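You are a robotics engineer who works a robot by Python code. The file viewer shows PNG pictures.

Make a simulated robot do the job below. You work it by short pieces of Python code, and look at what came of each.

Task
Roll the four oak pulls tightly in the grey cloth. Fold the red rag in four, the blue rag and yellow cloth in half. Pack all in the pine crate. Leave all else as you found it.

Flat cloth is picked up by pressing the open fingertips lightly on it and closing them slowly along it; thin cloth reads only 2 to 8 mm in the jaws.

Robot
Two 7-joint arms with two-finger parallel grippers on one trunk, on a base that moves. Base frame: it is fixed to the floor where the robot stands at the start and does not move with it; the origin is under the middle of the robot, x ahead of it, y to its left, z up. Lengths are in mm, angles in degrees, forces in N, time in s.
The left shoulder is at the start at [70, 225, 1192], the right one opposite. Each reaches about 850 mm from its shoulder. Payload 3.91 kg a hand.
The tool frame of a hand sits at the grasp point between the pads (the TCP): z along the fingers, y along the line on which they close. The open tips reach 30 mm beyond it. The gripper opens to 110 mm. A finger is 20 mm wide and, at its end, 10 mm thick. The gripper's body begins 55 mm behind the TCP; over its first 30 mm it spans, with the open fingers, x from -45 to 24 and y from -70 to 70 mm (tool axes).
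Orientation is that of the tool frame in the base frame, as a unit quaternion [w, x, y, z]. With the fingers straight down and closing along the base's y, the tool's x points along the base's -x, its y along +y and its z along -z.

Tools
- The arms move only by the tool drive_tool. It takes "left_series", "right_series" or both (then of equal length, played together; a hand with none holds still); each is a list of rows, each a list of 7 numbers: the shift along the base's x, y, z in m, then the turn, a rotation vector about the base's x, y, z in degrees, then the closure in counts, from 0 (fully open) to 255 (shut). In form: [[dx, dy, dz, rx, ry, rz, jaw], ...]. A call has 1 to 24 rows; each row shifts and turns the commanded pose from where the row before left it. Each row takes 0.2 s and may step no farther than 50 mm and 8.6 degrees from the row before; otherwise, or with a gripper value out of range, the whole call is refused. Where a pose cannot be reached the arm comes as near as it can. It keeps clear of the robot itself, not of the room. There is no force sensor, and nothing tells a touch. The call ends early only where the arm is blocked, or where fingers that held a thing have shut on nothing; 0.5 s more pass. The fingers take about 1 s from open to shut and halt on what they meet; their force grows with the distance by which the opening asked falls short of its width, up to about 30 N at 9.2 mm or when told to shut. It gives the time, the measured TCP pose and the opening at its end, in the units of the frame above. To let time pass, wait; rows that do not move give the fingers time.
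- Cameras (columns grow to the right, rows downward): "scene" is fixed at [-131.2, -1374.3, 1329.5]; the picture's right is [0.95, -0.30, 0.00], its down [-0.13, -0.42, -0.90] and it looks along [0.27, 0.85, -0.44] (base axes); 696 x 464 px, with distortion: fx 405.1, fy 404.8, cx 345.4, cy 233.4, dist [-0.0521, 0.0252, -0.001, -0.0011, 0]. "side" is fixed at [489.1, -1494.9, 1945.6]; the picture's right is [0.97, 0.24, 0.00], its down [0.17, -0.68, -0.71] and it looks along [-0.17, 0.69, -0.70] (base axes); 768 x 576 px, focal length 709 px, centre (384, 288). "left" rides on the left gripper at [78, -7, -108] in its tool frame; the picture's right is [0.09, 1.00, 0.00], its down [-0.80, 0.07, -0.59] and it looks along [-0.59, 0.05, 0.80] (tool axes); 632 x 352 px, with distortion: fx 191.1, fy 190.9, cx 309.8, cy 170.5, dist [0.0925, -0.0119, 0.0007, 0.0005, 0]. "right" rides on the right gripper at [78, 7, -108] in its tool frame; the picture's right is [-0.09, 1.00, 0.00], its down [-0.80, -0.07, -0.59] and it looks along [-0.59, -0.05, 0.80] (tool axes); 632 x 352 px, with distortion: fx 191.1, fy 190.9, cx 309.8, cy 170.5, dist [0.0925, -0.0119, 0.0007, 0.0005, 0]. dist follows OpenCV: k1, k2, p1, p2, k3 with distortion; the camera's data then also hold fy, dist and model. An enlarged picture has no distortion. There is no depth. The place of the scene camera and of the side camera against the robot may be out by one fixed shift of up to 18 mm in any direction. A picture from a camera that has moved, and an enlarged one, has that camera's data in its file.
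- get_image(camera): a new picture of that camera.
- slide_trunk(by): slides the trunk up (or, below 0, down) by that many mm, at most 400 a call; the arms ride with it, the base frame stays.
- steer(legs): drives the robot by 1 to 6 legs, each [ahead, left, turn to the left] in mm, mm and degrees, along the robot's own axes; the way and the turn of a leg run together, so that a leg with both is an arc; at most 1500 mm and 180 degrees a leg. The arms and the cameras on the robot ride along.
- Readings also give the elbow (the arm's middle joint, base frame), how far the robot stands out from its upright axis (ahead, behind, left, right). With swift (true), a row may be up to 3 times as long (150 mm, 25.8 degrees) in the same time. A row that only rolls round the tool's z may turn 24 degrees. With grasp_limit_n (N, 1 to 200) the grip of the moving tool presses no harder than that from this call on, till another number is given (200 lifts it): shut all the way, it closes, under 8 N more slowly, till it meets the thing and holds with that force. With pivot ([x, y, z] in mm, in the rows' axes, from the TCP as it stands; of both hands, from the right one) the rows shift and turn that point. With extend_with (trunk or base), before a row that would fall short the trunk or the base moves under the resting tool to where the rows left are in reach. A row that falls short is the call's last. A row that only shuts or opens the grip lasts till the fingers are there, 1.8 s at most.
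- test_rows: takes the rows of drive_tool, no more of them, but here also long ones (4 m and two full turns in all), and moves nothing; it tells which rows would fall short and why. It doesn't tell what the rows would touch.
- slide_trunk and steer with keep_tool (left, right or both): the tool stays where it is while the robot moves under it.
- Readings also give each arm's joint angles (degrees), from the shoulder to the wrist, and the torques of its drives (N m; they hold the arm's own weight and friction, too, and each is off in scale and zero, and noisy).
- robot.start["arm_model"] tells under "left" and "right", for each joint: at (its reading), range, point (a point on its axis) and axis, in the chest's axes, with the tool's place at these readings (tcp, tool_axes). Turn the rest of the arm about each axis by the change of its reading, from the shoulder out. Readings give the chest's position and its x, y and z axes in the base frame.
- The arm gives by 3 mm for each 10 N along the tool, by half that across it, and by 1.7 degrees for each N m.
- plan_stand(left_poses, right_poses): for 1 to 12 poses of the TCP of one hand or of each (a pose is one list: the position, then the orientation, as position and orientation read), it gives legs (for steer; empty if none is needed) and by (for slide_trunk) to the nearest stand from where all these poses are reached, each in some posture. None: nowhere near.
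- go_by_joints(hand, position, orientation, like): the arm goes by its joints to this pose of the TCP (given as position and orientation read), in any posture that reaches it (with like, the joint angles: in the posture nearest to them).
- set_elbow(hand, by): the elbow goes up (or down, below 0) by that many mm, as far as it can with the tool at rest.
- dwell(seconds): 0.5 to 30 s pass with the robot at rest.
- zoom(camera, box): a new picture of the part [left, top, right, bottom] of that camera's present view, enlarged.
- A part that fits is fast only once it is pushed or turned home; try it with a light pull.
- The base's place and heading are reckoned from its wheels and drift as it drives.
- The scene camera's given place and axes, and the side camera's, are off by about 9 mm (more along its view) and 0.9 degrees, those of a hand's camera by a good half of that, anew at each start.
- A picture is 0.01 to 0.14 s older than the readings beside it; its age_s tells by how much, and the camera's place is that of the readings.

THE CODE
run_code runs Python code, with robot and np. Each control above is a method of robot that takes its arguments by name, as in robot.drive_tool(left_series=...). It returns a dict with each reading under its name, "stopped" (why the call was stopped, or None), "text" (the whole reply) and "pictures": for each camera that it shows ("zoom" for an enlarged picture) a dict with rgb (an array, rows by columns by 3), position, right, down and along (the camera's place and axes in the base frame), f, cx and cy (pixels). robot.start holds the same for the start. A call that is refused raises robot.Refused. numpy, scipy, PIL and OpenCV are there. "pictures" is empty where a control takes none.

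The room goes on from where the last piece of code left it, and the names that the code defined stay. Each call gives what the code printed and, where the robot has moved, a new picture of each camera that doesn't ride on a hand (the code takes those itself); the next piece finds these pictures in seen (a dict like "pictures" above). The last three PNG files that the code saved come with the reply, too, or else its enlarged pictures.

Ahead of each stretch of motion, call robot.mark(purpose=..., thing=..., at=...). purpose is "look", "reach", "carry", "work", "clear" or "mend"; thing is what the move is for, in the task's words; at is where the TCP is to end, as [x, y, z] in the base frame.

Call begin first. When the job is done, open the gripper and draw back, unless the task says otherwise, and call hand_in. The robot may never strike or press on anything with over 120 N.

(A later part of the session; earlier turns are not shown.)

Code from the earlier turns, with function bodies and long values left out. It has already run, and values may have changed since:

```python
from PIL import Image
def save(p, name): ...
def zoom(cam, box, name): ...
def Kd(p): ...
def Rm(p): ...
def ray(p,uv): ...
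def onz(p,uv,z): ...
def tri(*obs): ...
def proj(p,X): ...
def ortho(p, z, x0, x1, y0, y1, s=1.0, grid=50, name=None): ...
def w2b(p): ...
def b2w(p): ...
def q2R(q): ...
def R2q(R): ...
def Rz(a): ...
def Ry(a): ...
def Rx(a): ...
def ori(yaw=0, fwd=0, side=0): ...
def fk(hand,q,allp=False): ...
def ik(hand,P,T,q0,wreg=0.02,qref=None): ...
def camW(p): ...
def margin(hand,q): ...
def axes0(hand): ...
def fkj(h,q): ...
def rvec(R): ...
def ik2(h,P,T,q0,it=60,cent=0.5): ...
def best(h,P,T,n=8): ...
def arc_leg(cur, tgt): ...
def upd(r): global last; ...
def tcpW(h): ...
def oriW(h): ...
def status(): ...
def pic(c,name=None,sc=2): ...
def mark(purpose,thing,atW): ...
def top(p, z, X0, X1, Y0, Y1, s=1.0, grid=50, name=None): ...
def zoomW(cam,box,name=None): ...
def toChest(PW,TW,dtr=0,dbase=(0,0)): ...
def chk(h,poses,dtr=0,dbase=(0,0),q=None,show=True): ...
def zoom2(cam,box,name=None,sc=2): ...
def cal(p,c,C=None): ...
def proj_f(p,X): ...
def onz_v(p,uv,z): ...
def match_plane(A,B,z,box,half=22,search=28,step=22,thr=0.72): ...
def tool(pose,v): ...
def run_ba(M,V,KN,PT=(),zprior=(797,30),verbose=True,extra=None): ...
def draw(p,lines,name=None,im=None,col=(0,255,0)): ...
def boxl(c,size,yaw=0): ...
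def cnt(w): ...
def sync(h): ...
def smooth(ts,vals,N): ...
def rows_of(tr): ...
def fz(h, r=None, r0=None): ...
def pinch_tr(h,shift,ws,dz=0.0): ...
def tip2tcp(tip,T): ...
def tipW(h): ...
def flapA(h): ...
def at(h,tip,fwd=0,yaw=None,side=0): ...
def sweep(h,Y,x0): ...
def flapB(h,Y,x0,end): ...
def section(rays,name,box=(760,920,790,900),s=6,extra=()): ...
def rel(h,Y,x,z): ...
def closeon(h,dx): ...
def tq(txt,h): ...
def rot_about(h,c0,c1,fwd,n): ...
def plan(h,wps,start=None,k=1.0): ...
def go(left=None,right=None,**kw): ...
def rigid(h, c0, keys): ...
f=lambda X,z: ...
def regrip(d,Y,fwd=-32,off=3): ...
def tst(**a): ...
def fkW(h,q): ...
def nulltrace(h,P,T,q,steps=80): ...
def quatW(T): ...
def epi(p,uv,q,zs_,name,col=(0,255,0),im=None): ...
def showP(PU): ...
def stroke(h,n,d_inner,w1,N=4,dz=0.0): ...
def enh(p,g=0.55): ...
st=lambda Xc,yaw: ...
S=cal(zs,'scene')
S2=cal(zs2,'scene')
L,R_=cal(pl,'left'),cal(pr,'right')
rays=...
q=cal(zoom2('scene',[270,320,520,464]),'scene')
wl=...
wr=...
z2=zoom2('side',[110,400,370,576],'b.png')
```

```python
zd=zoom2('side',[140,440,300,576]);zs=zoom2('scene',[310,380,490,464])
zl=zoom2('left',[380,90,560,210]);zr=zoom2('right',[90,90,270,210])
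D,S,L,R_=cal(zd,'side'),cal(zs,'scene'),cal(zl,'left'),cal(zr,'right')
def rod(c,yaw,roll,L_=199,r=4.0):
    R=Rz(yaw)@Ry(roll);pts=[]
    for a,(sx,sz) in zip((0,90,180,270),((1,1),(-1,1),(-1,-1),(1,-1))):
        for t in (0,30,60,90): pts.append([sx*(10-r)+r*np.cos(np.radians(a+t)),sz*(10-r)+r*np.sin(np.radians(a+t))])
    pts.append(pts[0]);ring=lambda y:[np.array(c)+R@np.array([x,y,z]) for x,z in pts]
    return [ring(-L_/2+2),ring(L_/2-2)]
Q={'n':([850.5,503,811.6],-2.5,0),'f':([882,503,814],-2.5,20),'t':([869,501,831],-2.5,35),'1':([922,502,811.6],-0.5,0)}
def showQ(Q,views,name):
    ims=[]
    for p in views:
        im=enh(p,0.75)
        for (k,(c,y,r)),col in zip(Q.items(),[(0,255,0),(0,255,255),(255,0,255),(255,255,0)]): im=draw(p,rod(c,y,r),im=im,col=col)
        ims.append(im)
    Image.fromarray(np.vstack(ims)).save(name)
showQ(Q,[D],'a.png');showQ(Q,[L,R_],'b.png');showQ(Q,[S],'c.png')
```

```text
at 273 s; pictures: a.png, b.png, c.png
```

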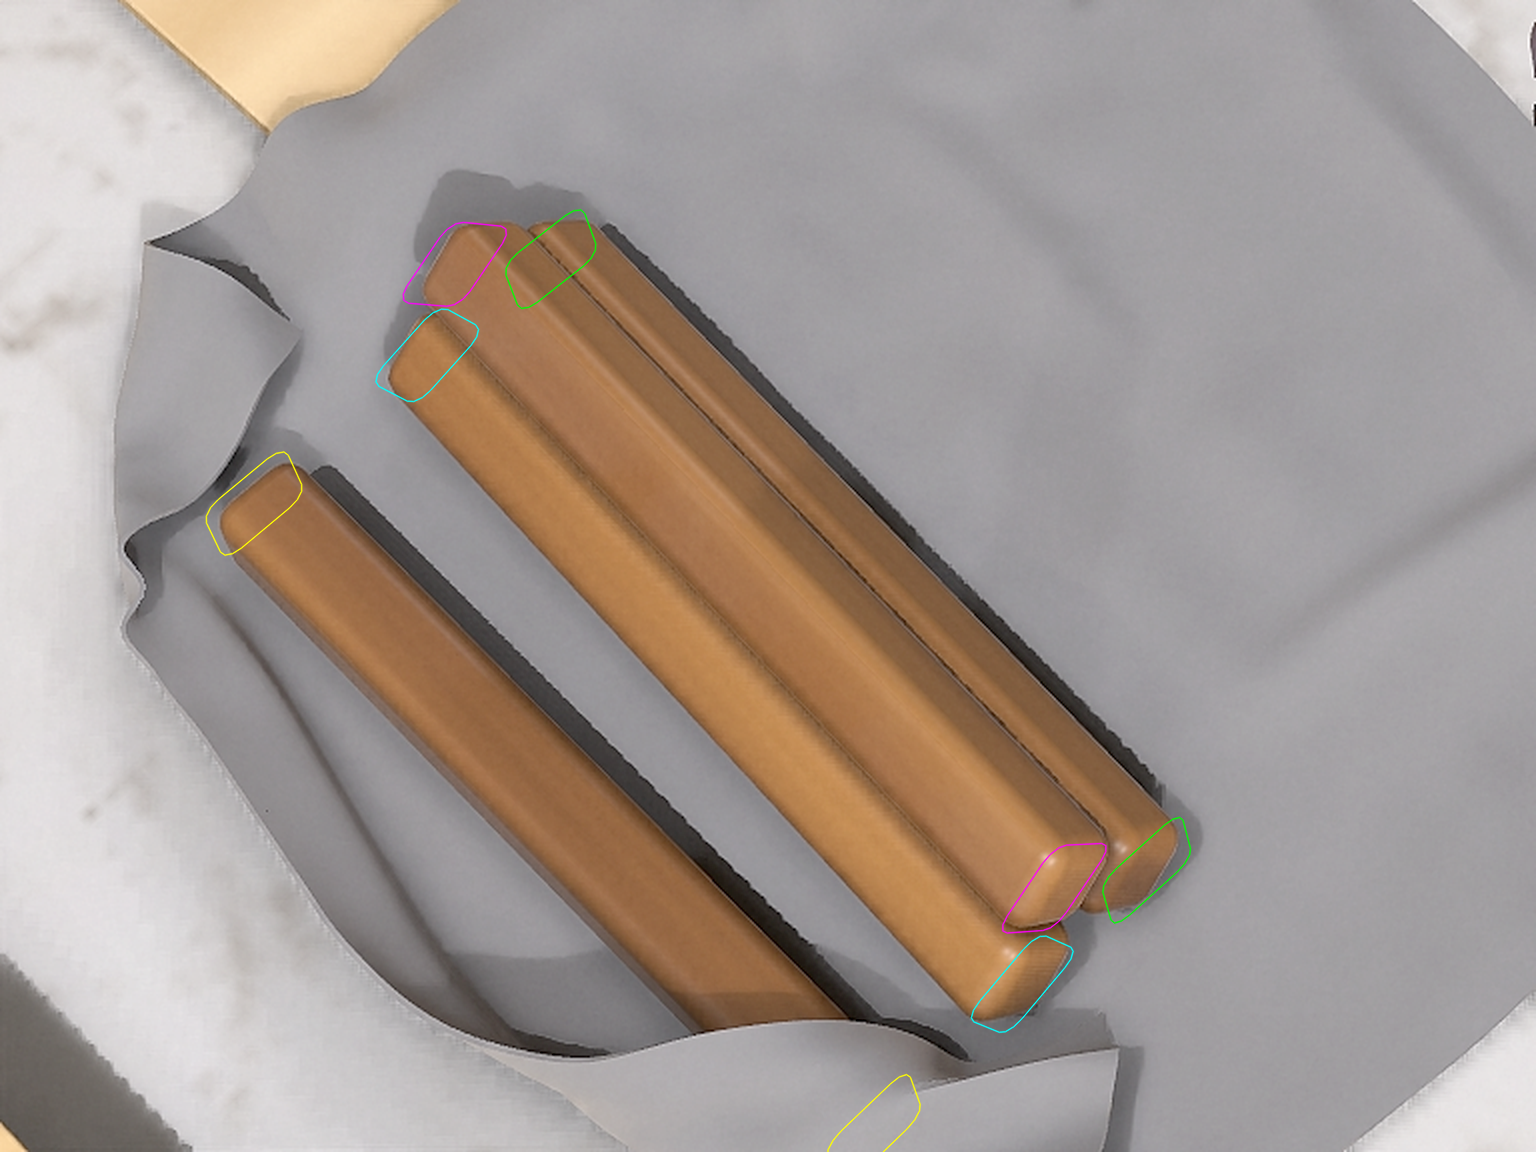

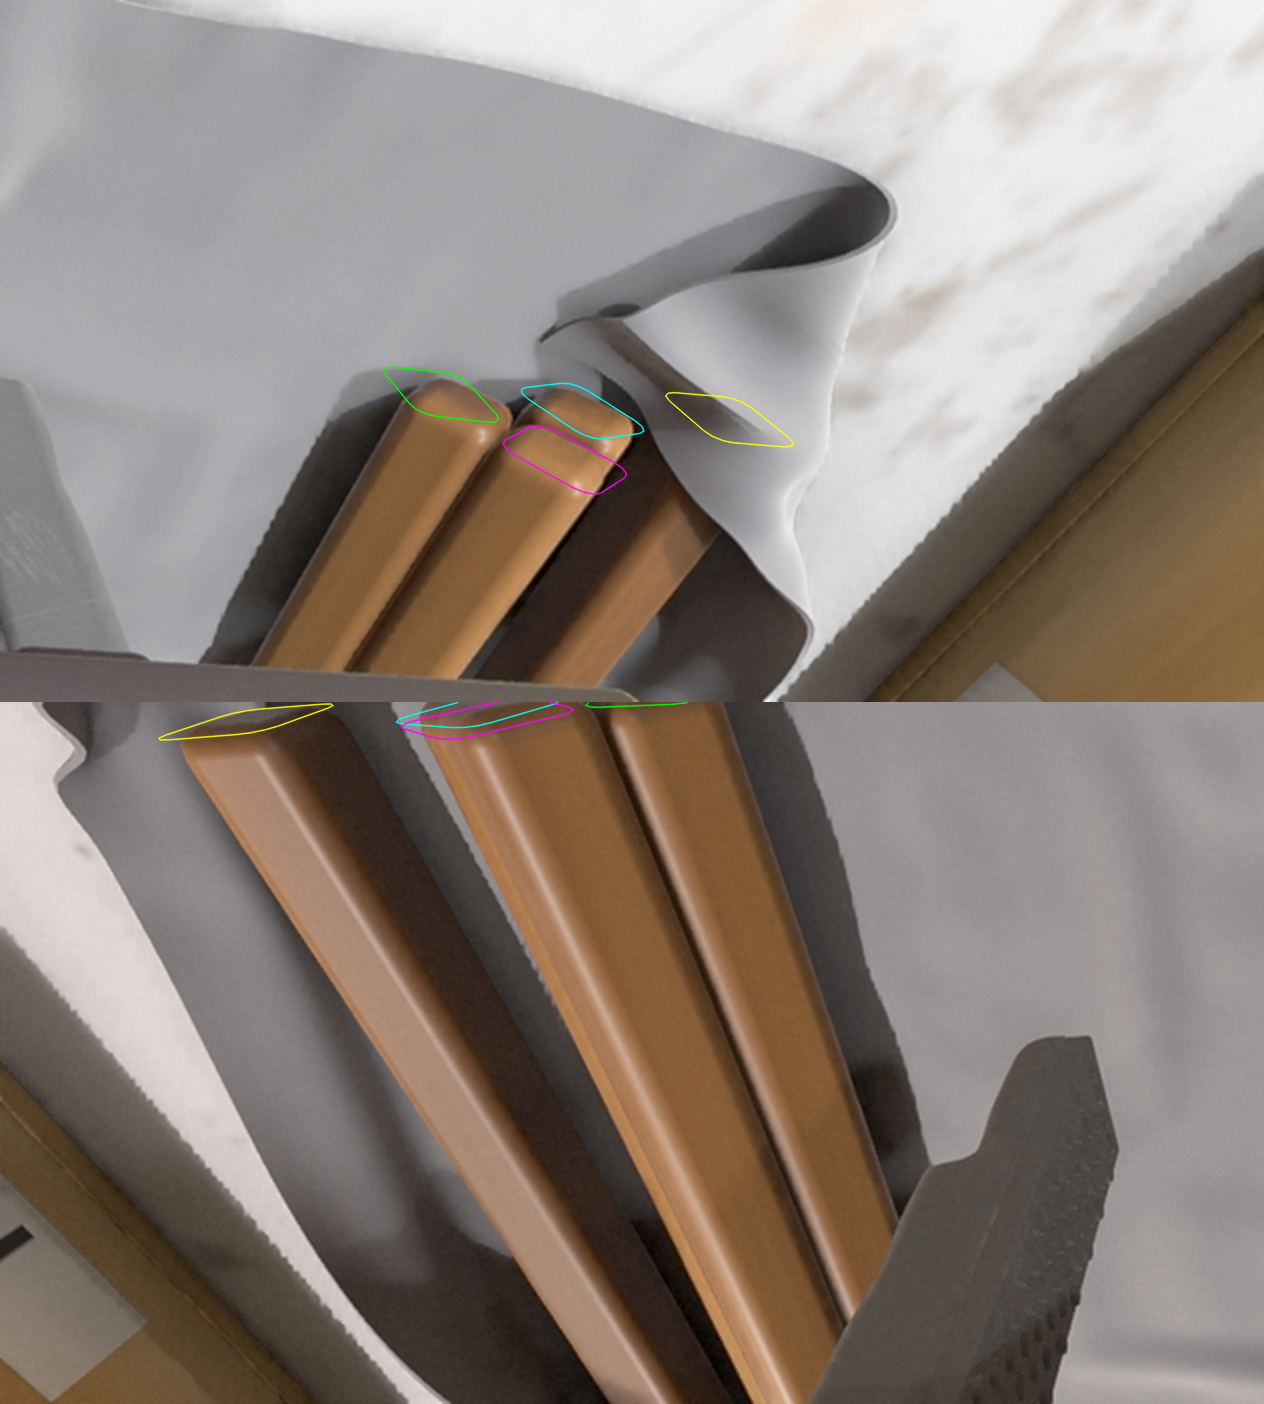

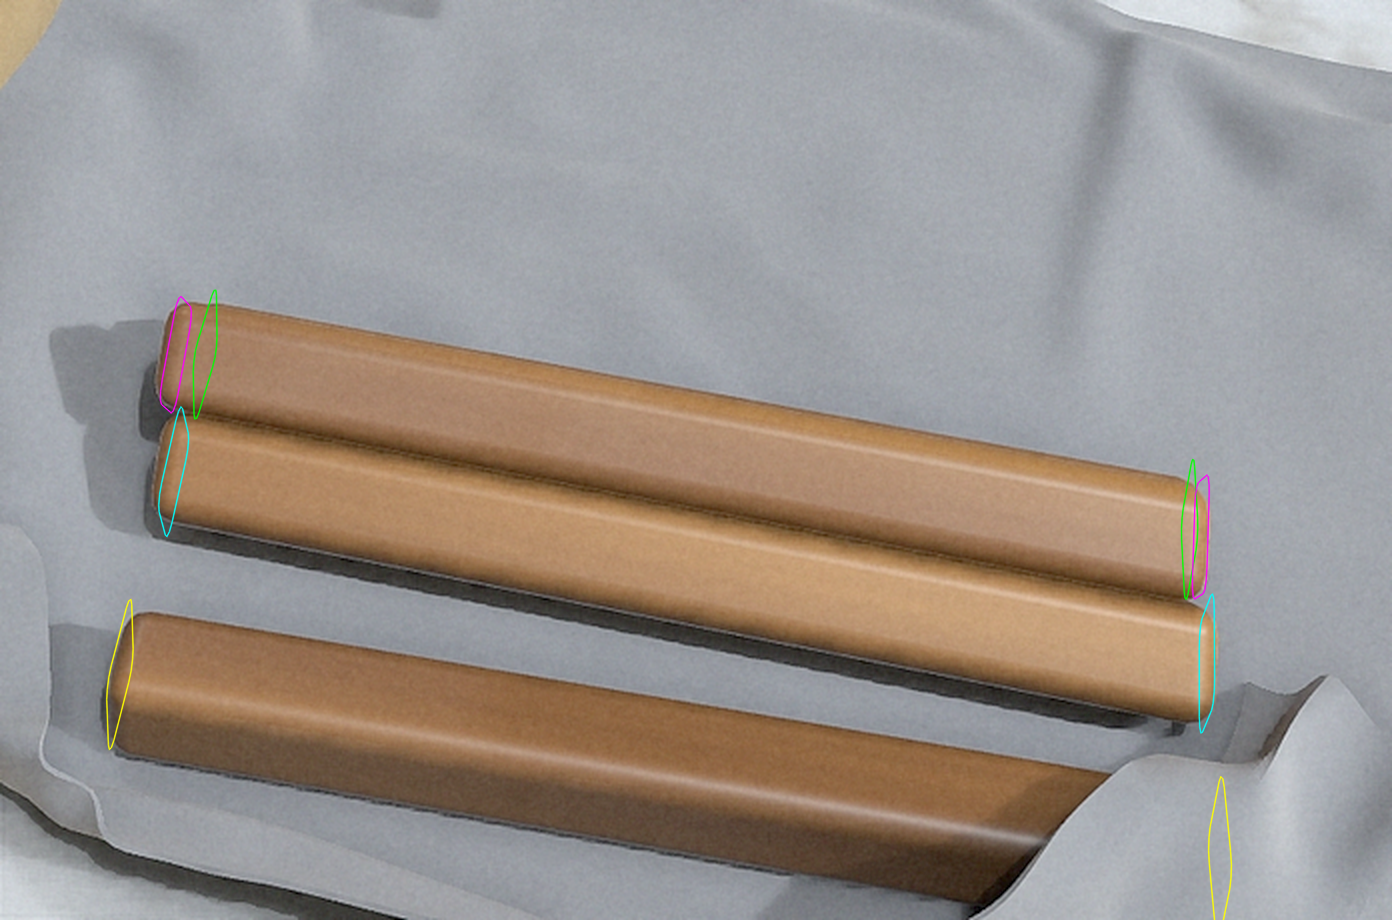

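```python
mark('mend','oak pulls',[866.5,502,835])
go(right=[(4,[862,498,892],ori(87.5,0),66),(3,[866.5,502,835],None,66)])
zr=zoom2('right',[190,0,430,200],'b.png')
go(right=[(1,None,None,0)],grasp_limit_n=7)
zd=zoom2('side',[140,420,300,576],'a.png');zs=zoom2('scene',[310,360,490,464],'c.png')
```

```text
right t 275.1 [866.4 501.9 834.3] off [-0.1 -0.1 -0.7] rot [-0.1 -0.2  0.1] w 65.6 q [75, 6, -116, 72, -60, -7, 69] tq [23.72, -0.46, 6.7, 1.59, 0.0, 0.12, -0.09]
right t 280.2 [866.5 501.8 834.3] off [-0.  -0.2 -0.7] rot [-0.   0.1  0.1] w 39.6 q [75, 7, -115, 72, -60, -7, 69] tq [23.31, -0.83, 6.61, 1.2, 0.01, 0.05, -0.07]
at 283 s; pictures: scene, side, b.png, a.png, c.png
```

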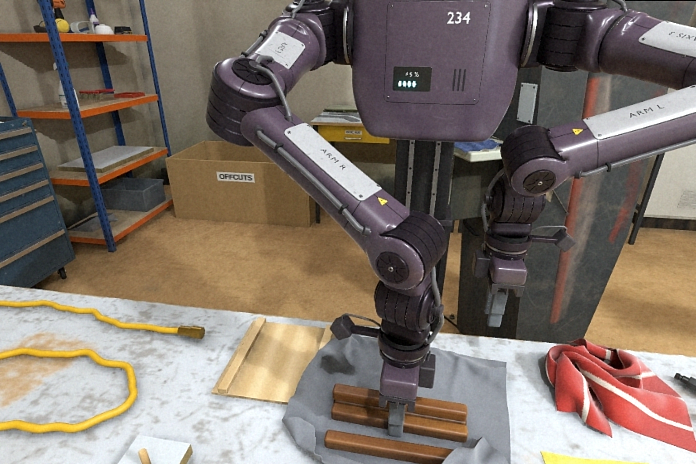

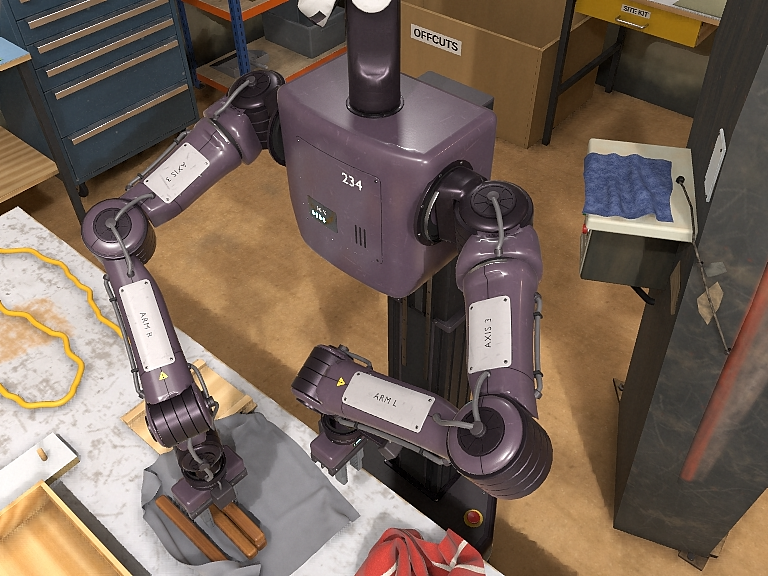

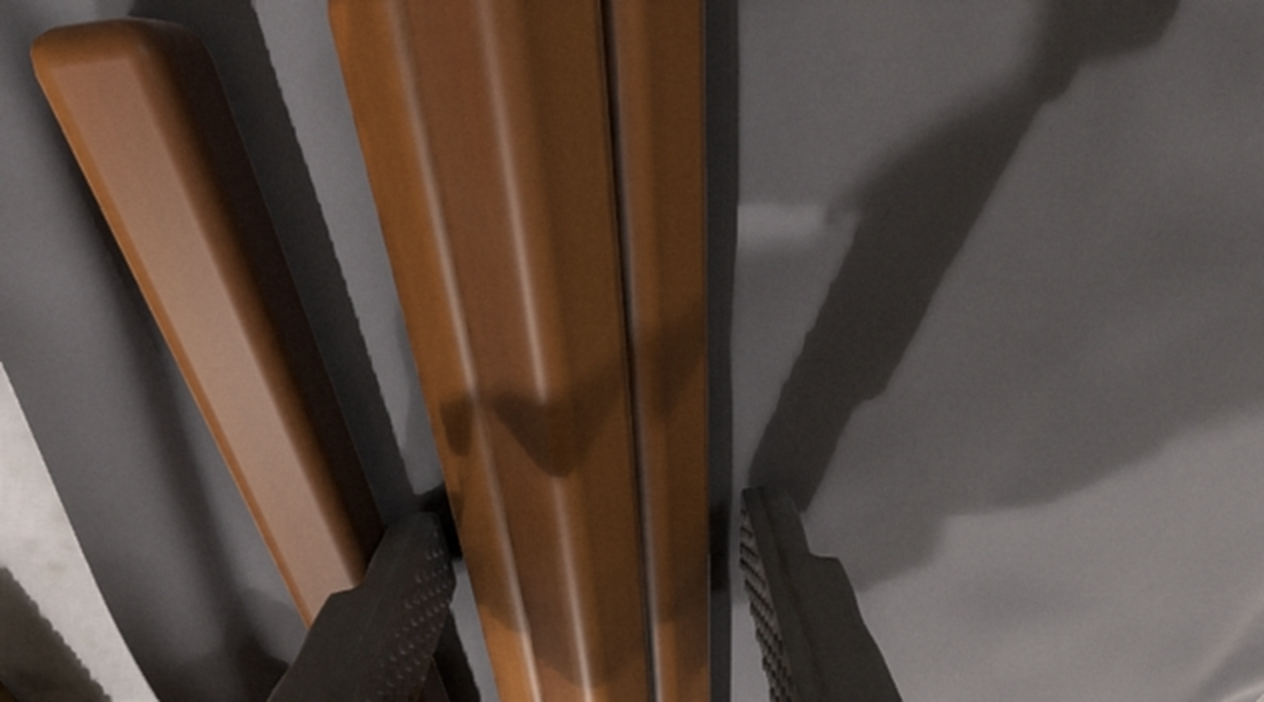

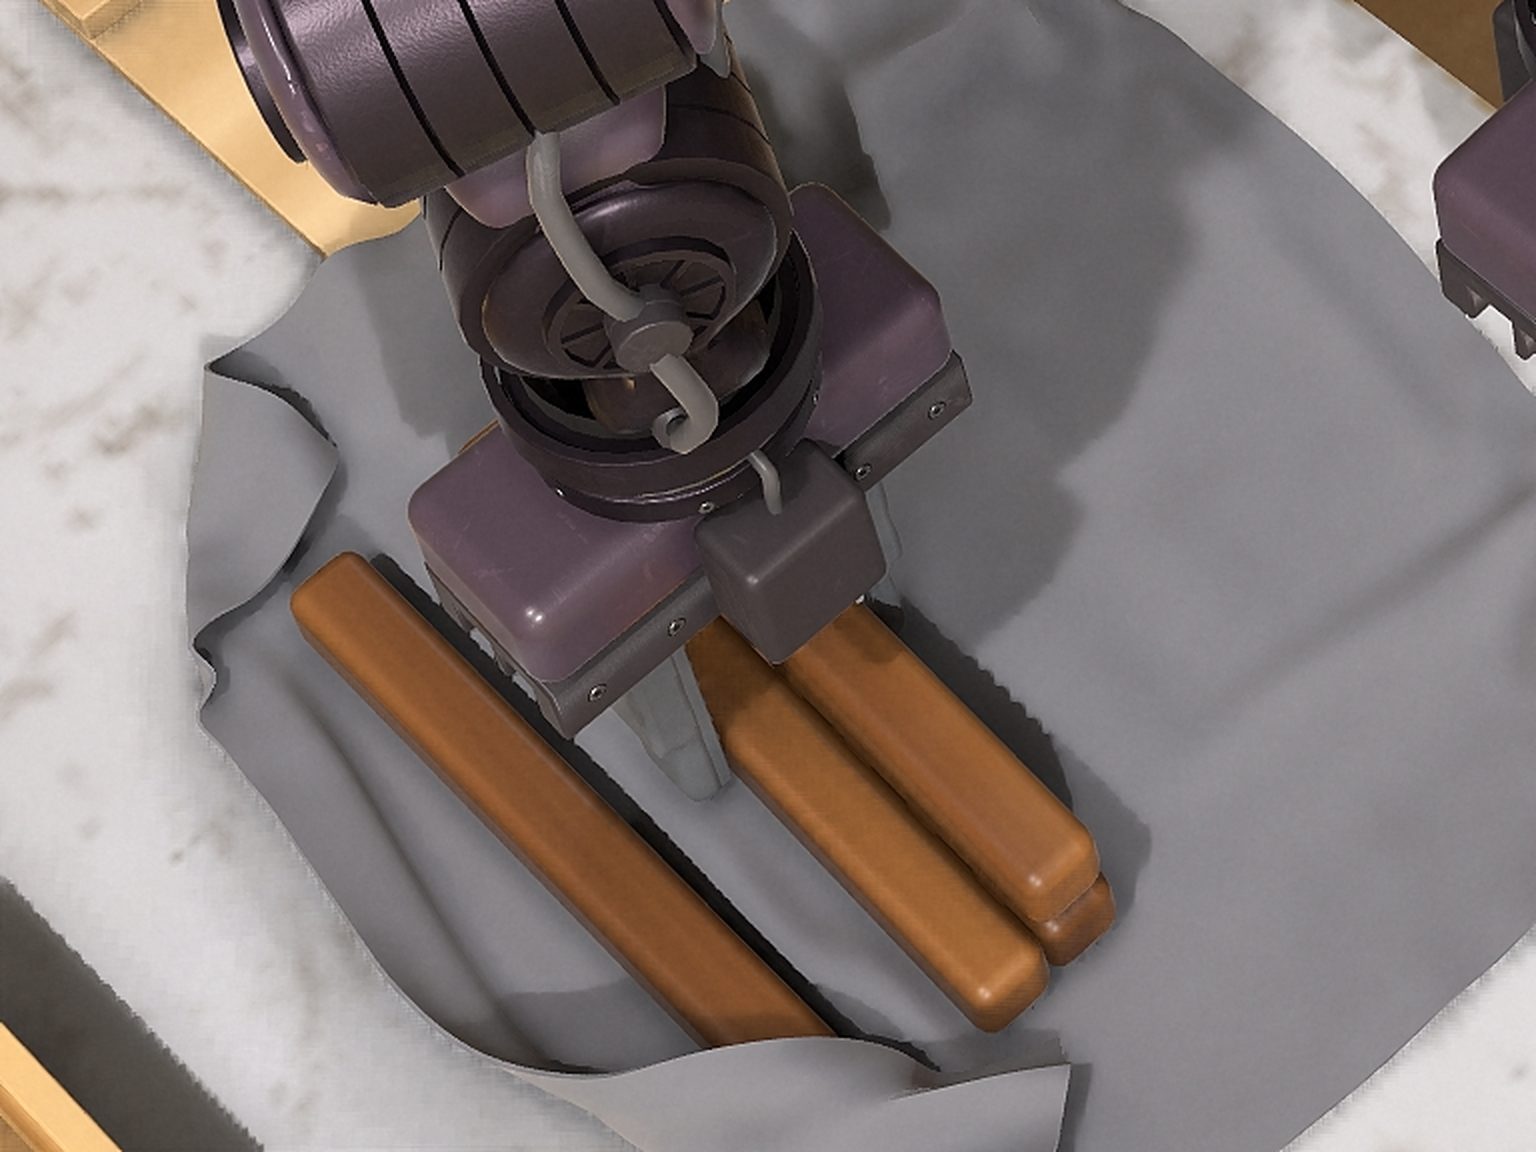

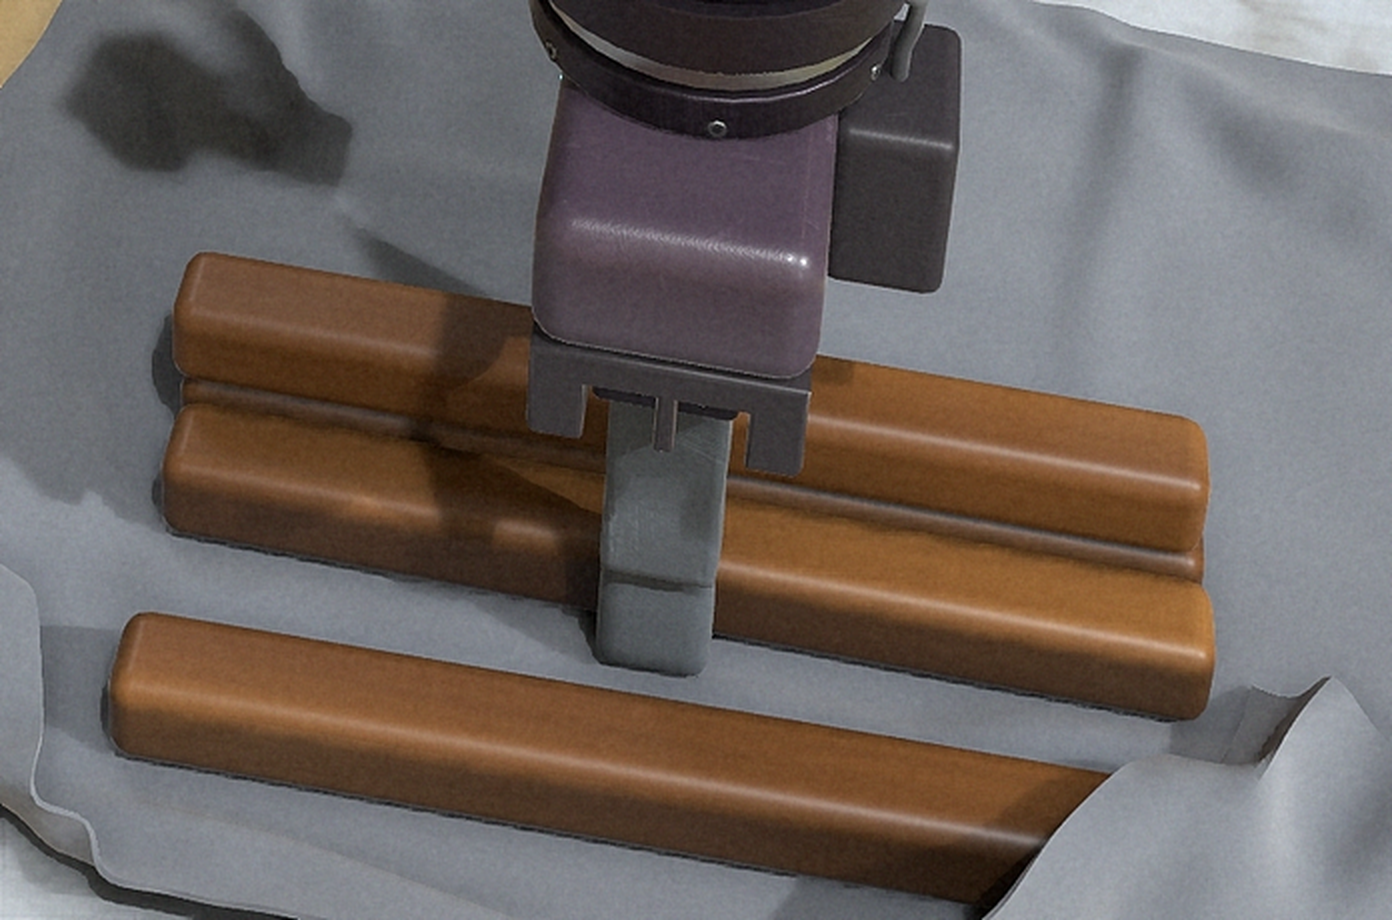

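```python
mark('mend','oak pulls',[829,503,835])
go(right=[(1,[865,502,839],None,0),(3,[832,503,839],ori(86,0),0),(2,[829,503,835.2],None,0)])
go(right=[(1,[829,503,835.1],None,47)],grasp_limit_n=200)
go(right=[(2,[828,503,856.5],None,44),(2,[819.5,503.5,856.3],None,30)])
zd=zoom2('side',[160,410,320,576],'a.png');zr=zoom2('right',[190,0,430,200],'b.png')
```

```text
right t 284.9 [828.6 502.3 834.5] off [-0.4 -0.7 -0.7] rot [-0.1  0.1 -0. ] w 39.6 q [74, 9, -116, 80, -60, -11, 76] tq [22.5, -0.31, 6.91, 2.43, 0.04, 0.08, -0.13]
right t 285.8 [828.5 502.9 834.7] off [-0.5 -0.1 -0.4] rot [-0.1  0.1 -0. ] w 46.4 q [74, 9, -116, 80, -60, -11, 76] tq [22.2, -0.89, 6.75, 2.2, -0.08, 0.13, 0.01]
right t 286.9 [819.4 503.3 855.5] off [-0.1 -0.2 -0.8] rot [-0.2  0.2 -0. ] w 30.8 q [76, 10, -114, 85, -63, -12, 79] tq [21.24, -0.44, 6.86, 1.98, -0.08, -0.02, 0.0]
at 287 s; pictures: scene, side, a.png, b.png
```

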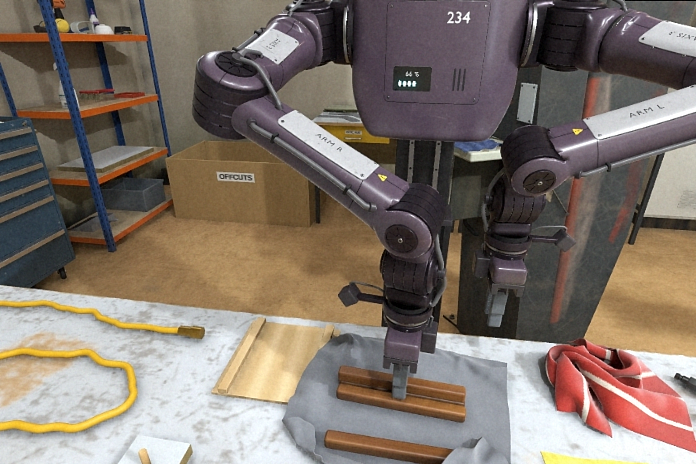

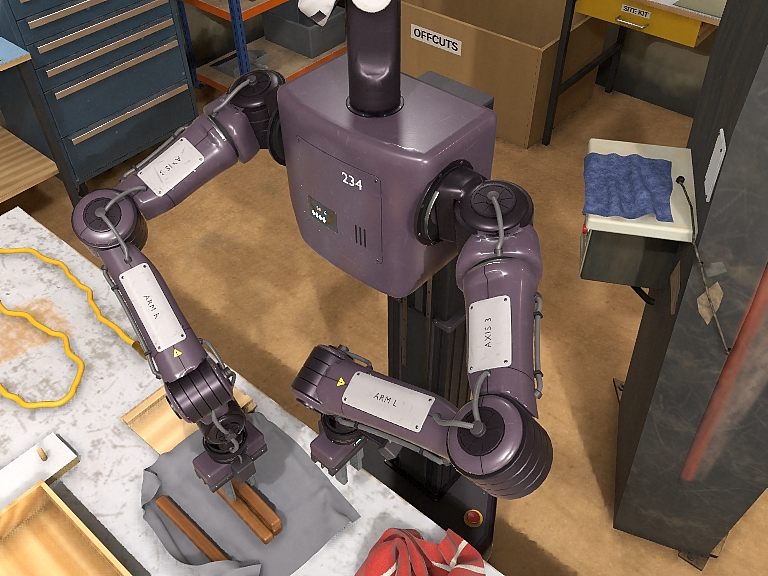

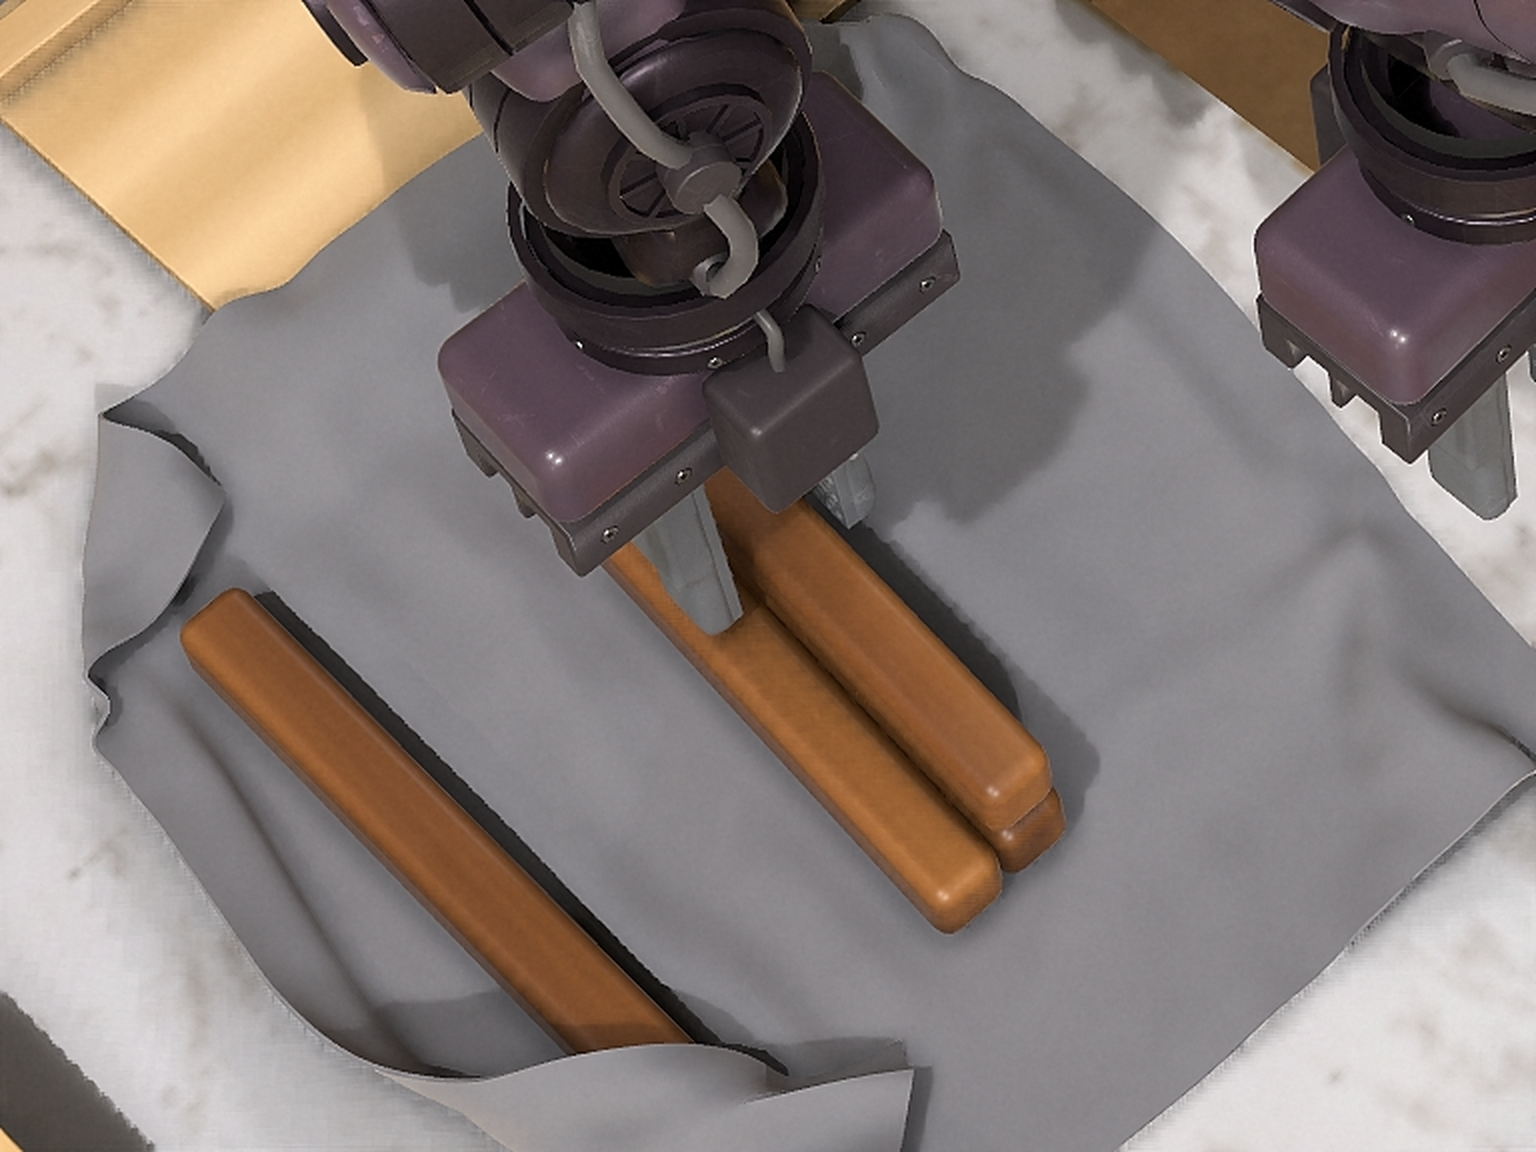

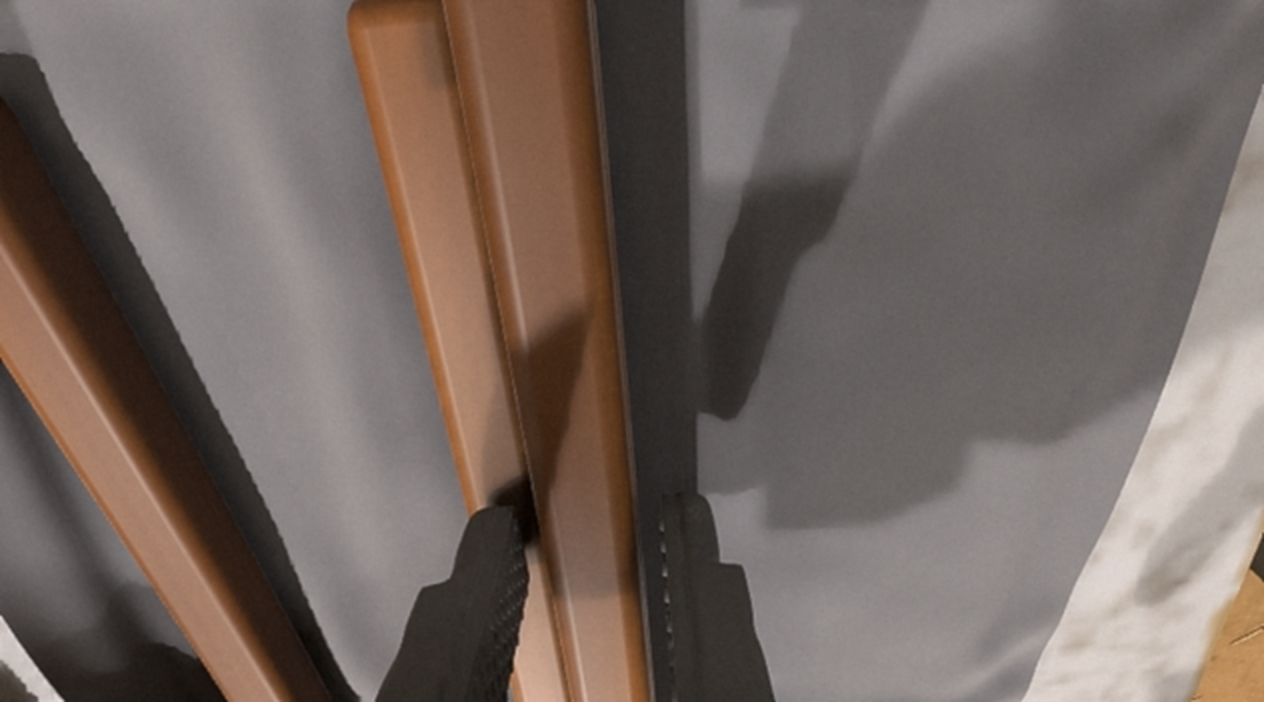

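```python
go(right=[(1,None,None,0)],grasp_limit_n=12)
go(right=[(1,[822,503,863],None,0),(3,[876,502,860],ori(89.5,0),0),(2,[884,502,836.8],None,0)])
go(right=[(1,[884,502,836.7],None,27),(2,[885,502,860],None,28),(2,[903,502,861],None,68),(2,[903,502,836],None,68)],grasp_limit_n=200)
go(right=pinch_tr('right',[8,0,0],[58,48,42]))
go(right=[(1,None,None,0)],grasp_limit_n=12)
zd=zoom2('side',[130,420,290,576],'a.png');zs=zoom2('scene',[310,360,510,464],'c.png')
```

```text
right t 288.1 [819.4 503.1 856.1] off [-0.1 -0.4 -0.2] rot [-0.1 -0.  -0. ] w 19.6 q [76, 10, -114, 86, -63, -12, 79] tq [20.82, 0.27, 6.18, 1.54, -0.19, -0.06, -0.04]
right t 289.7 [883.7 501.4 836.4] off [-0.3 -0.6 -0.4] rot [ 0.   0.  -0.1] w 19.2 q [76, 5, -116, 68, -59, -4, 66] tq [23.81, -0.23, 6.25, 1.1, 0.13, -0.05, 0.03]
right t 291.7 [902.3 501.2 835.2] off [-0.7 -0.8 -0.8] rot [-0.   0.2 -0. ] w 68.0 q [75, 3, -116, 63, -60, -2, 62] tq [24.46, -0.37, 5.9, 0.62, 0.09, -0.06, -0.01]
right t 292.6 [905.8 502.  835.8] off [-0.4 -0.  -0.2] rot [-0.1 -0.  -0. ] w 41.6 q [75, 3, -116, 62, -60, -2, 62] tq [24.42, -0.92, 5.61, -0.31, -0.1, 0.11, -0.08]
right t 297.7 [905.6 501.5 835.8] off [-0.6 -0.5 -0.2] rot [-0.2  0.1 -0. ] w 39.6 q [75, 3, -116, 62, -60, -2, 62] tq [24.61, -0.72, 6.06, -0.17, 0.0, -0.01, -0.02]
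at 300 s; pictures: scene, side, a.png, c.png
```

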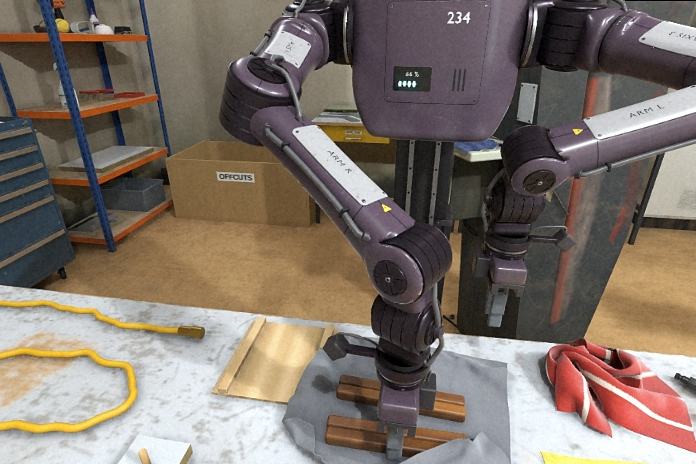

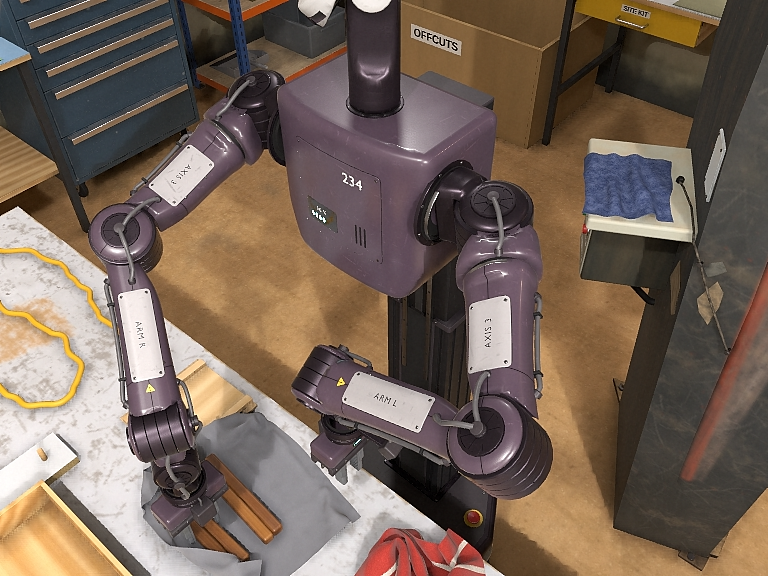

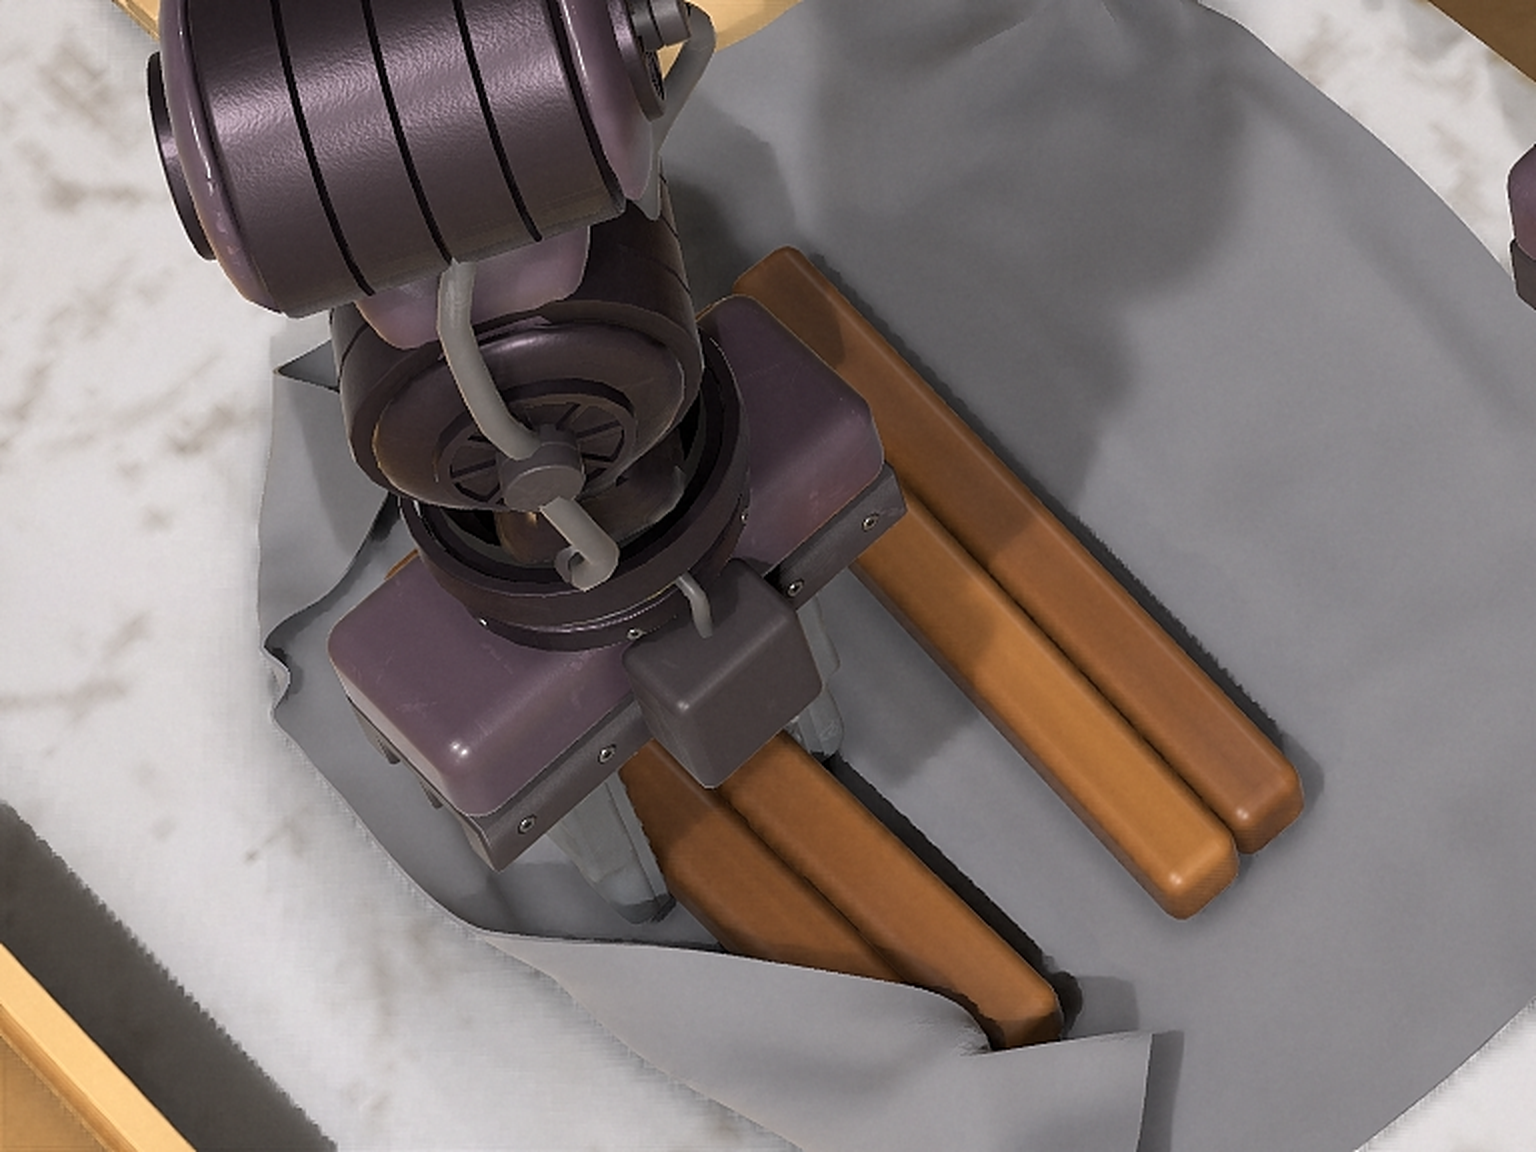

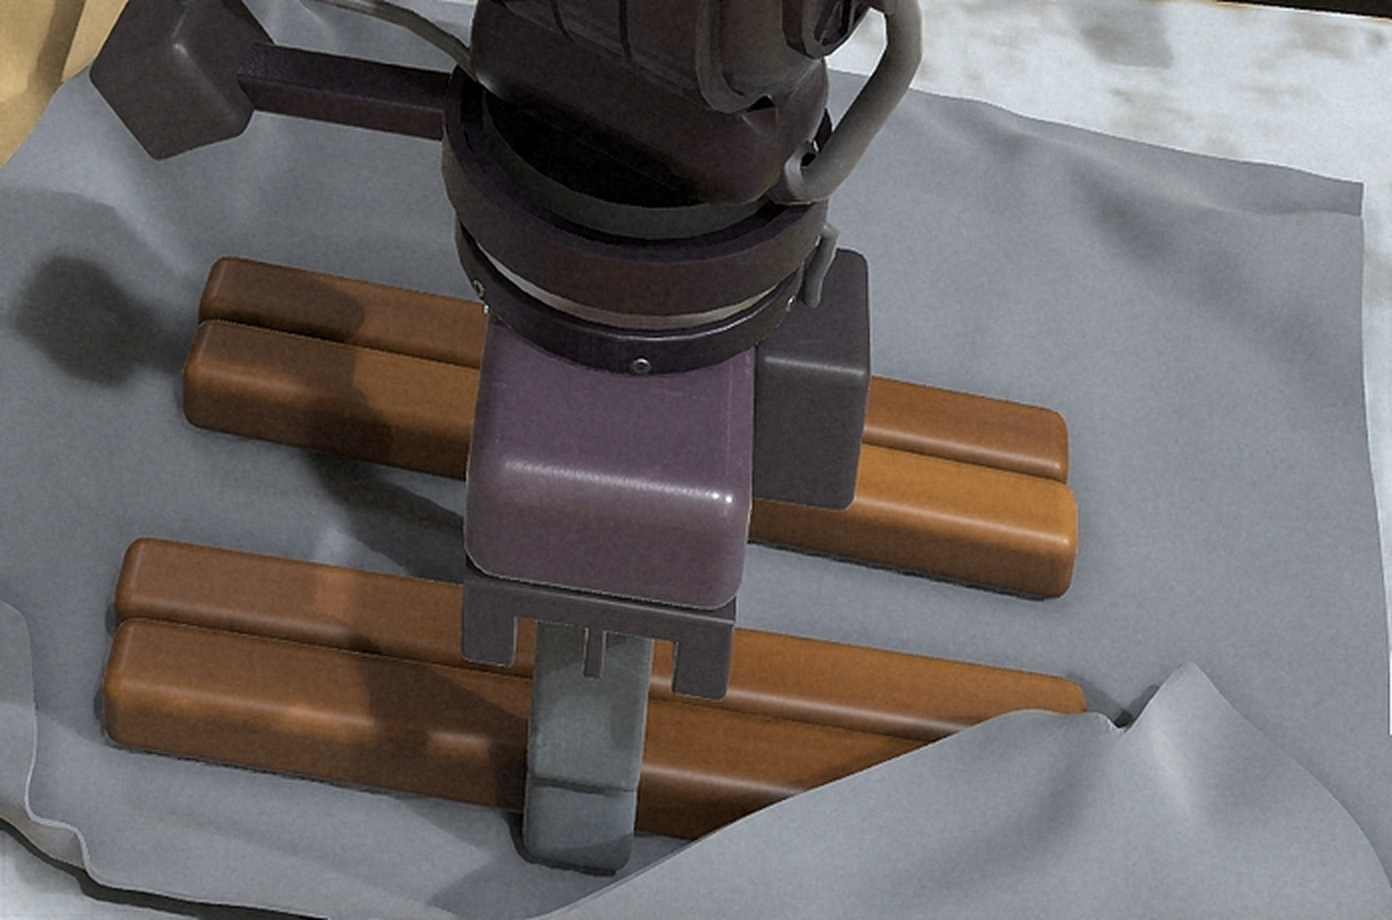

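```python
wr=[(2,[925,517,846],None,0),(3,[968,552,848],None,0),(2,[955,548,880],None,0),(4,[850,508,868],ori(86,0),0)]
print(tst(right=wr))
mark('mend','oak pulls',[829,503,856])
go(right=wr)
zd=zoom2('side',[110,400,370,576],'a.png');zs=zoom2('scene',[270,330,540,464],'c.png');pl=pic('left','b.png')
```

```text
every row is in reach
right t 305.5 [849.6 508.3 867.4] off [-0.4  0.3 -0.6] rot [-0.   0.1 -0.2] w 39.6 q [82, 7, -119, 81, -59, -4, 80] tq [23.44, -0.14, 6.96, 0.02, -0.1, 0.14, -0.1]
at 309 s; pictures: scene, side, a.png, c.png, b.png
```

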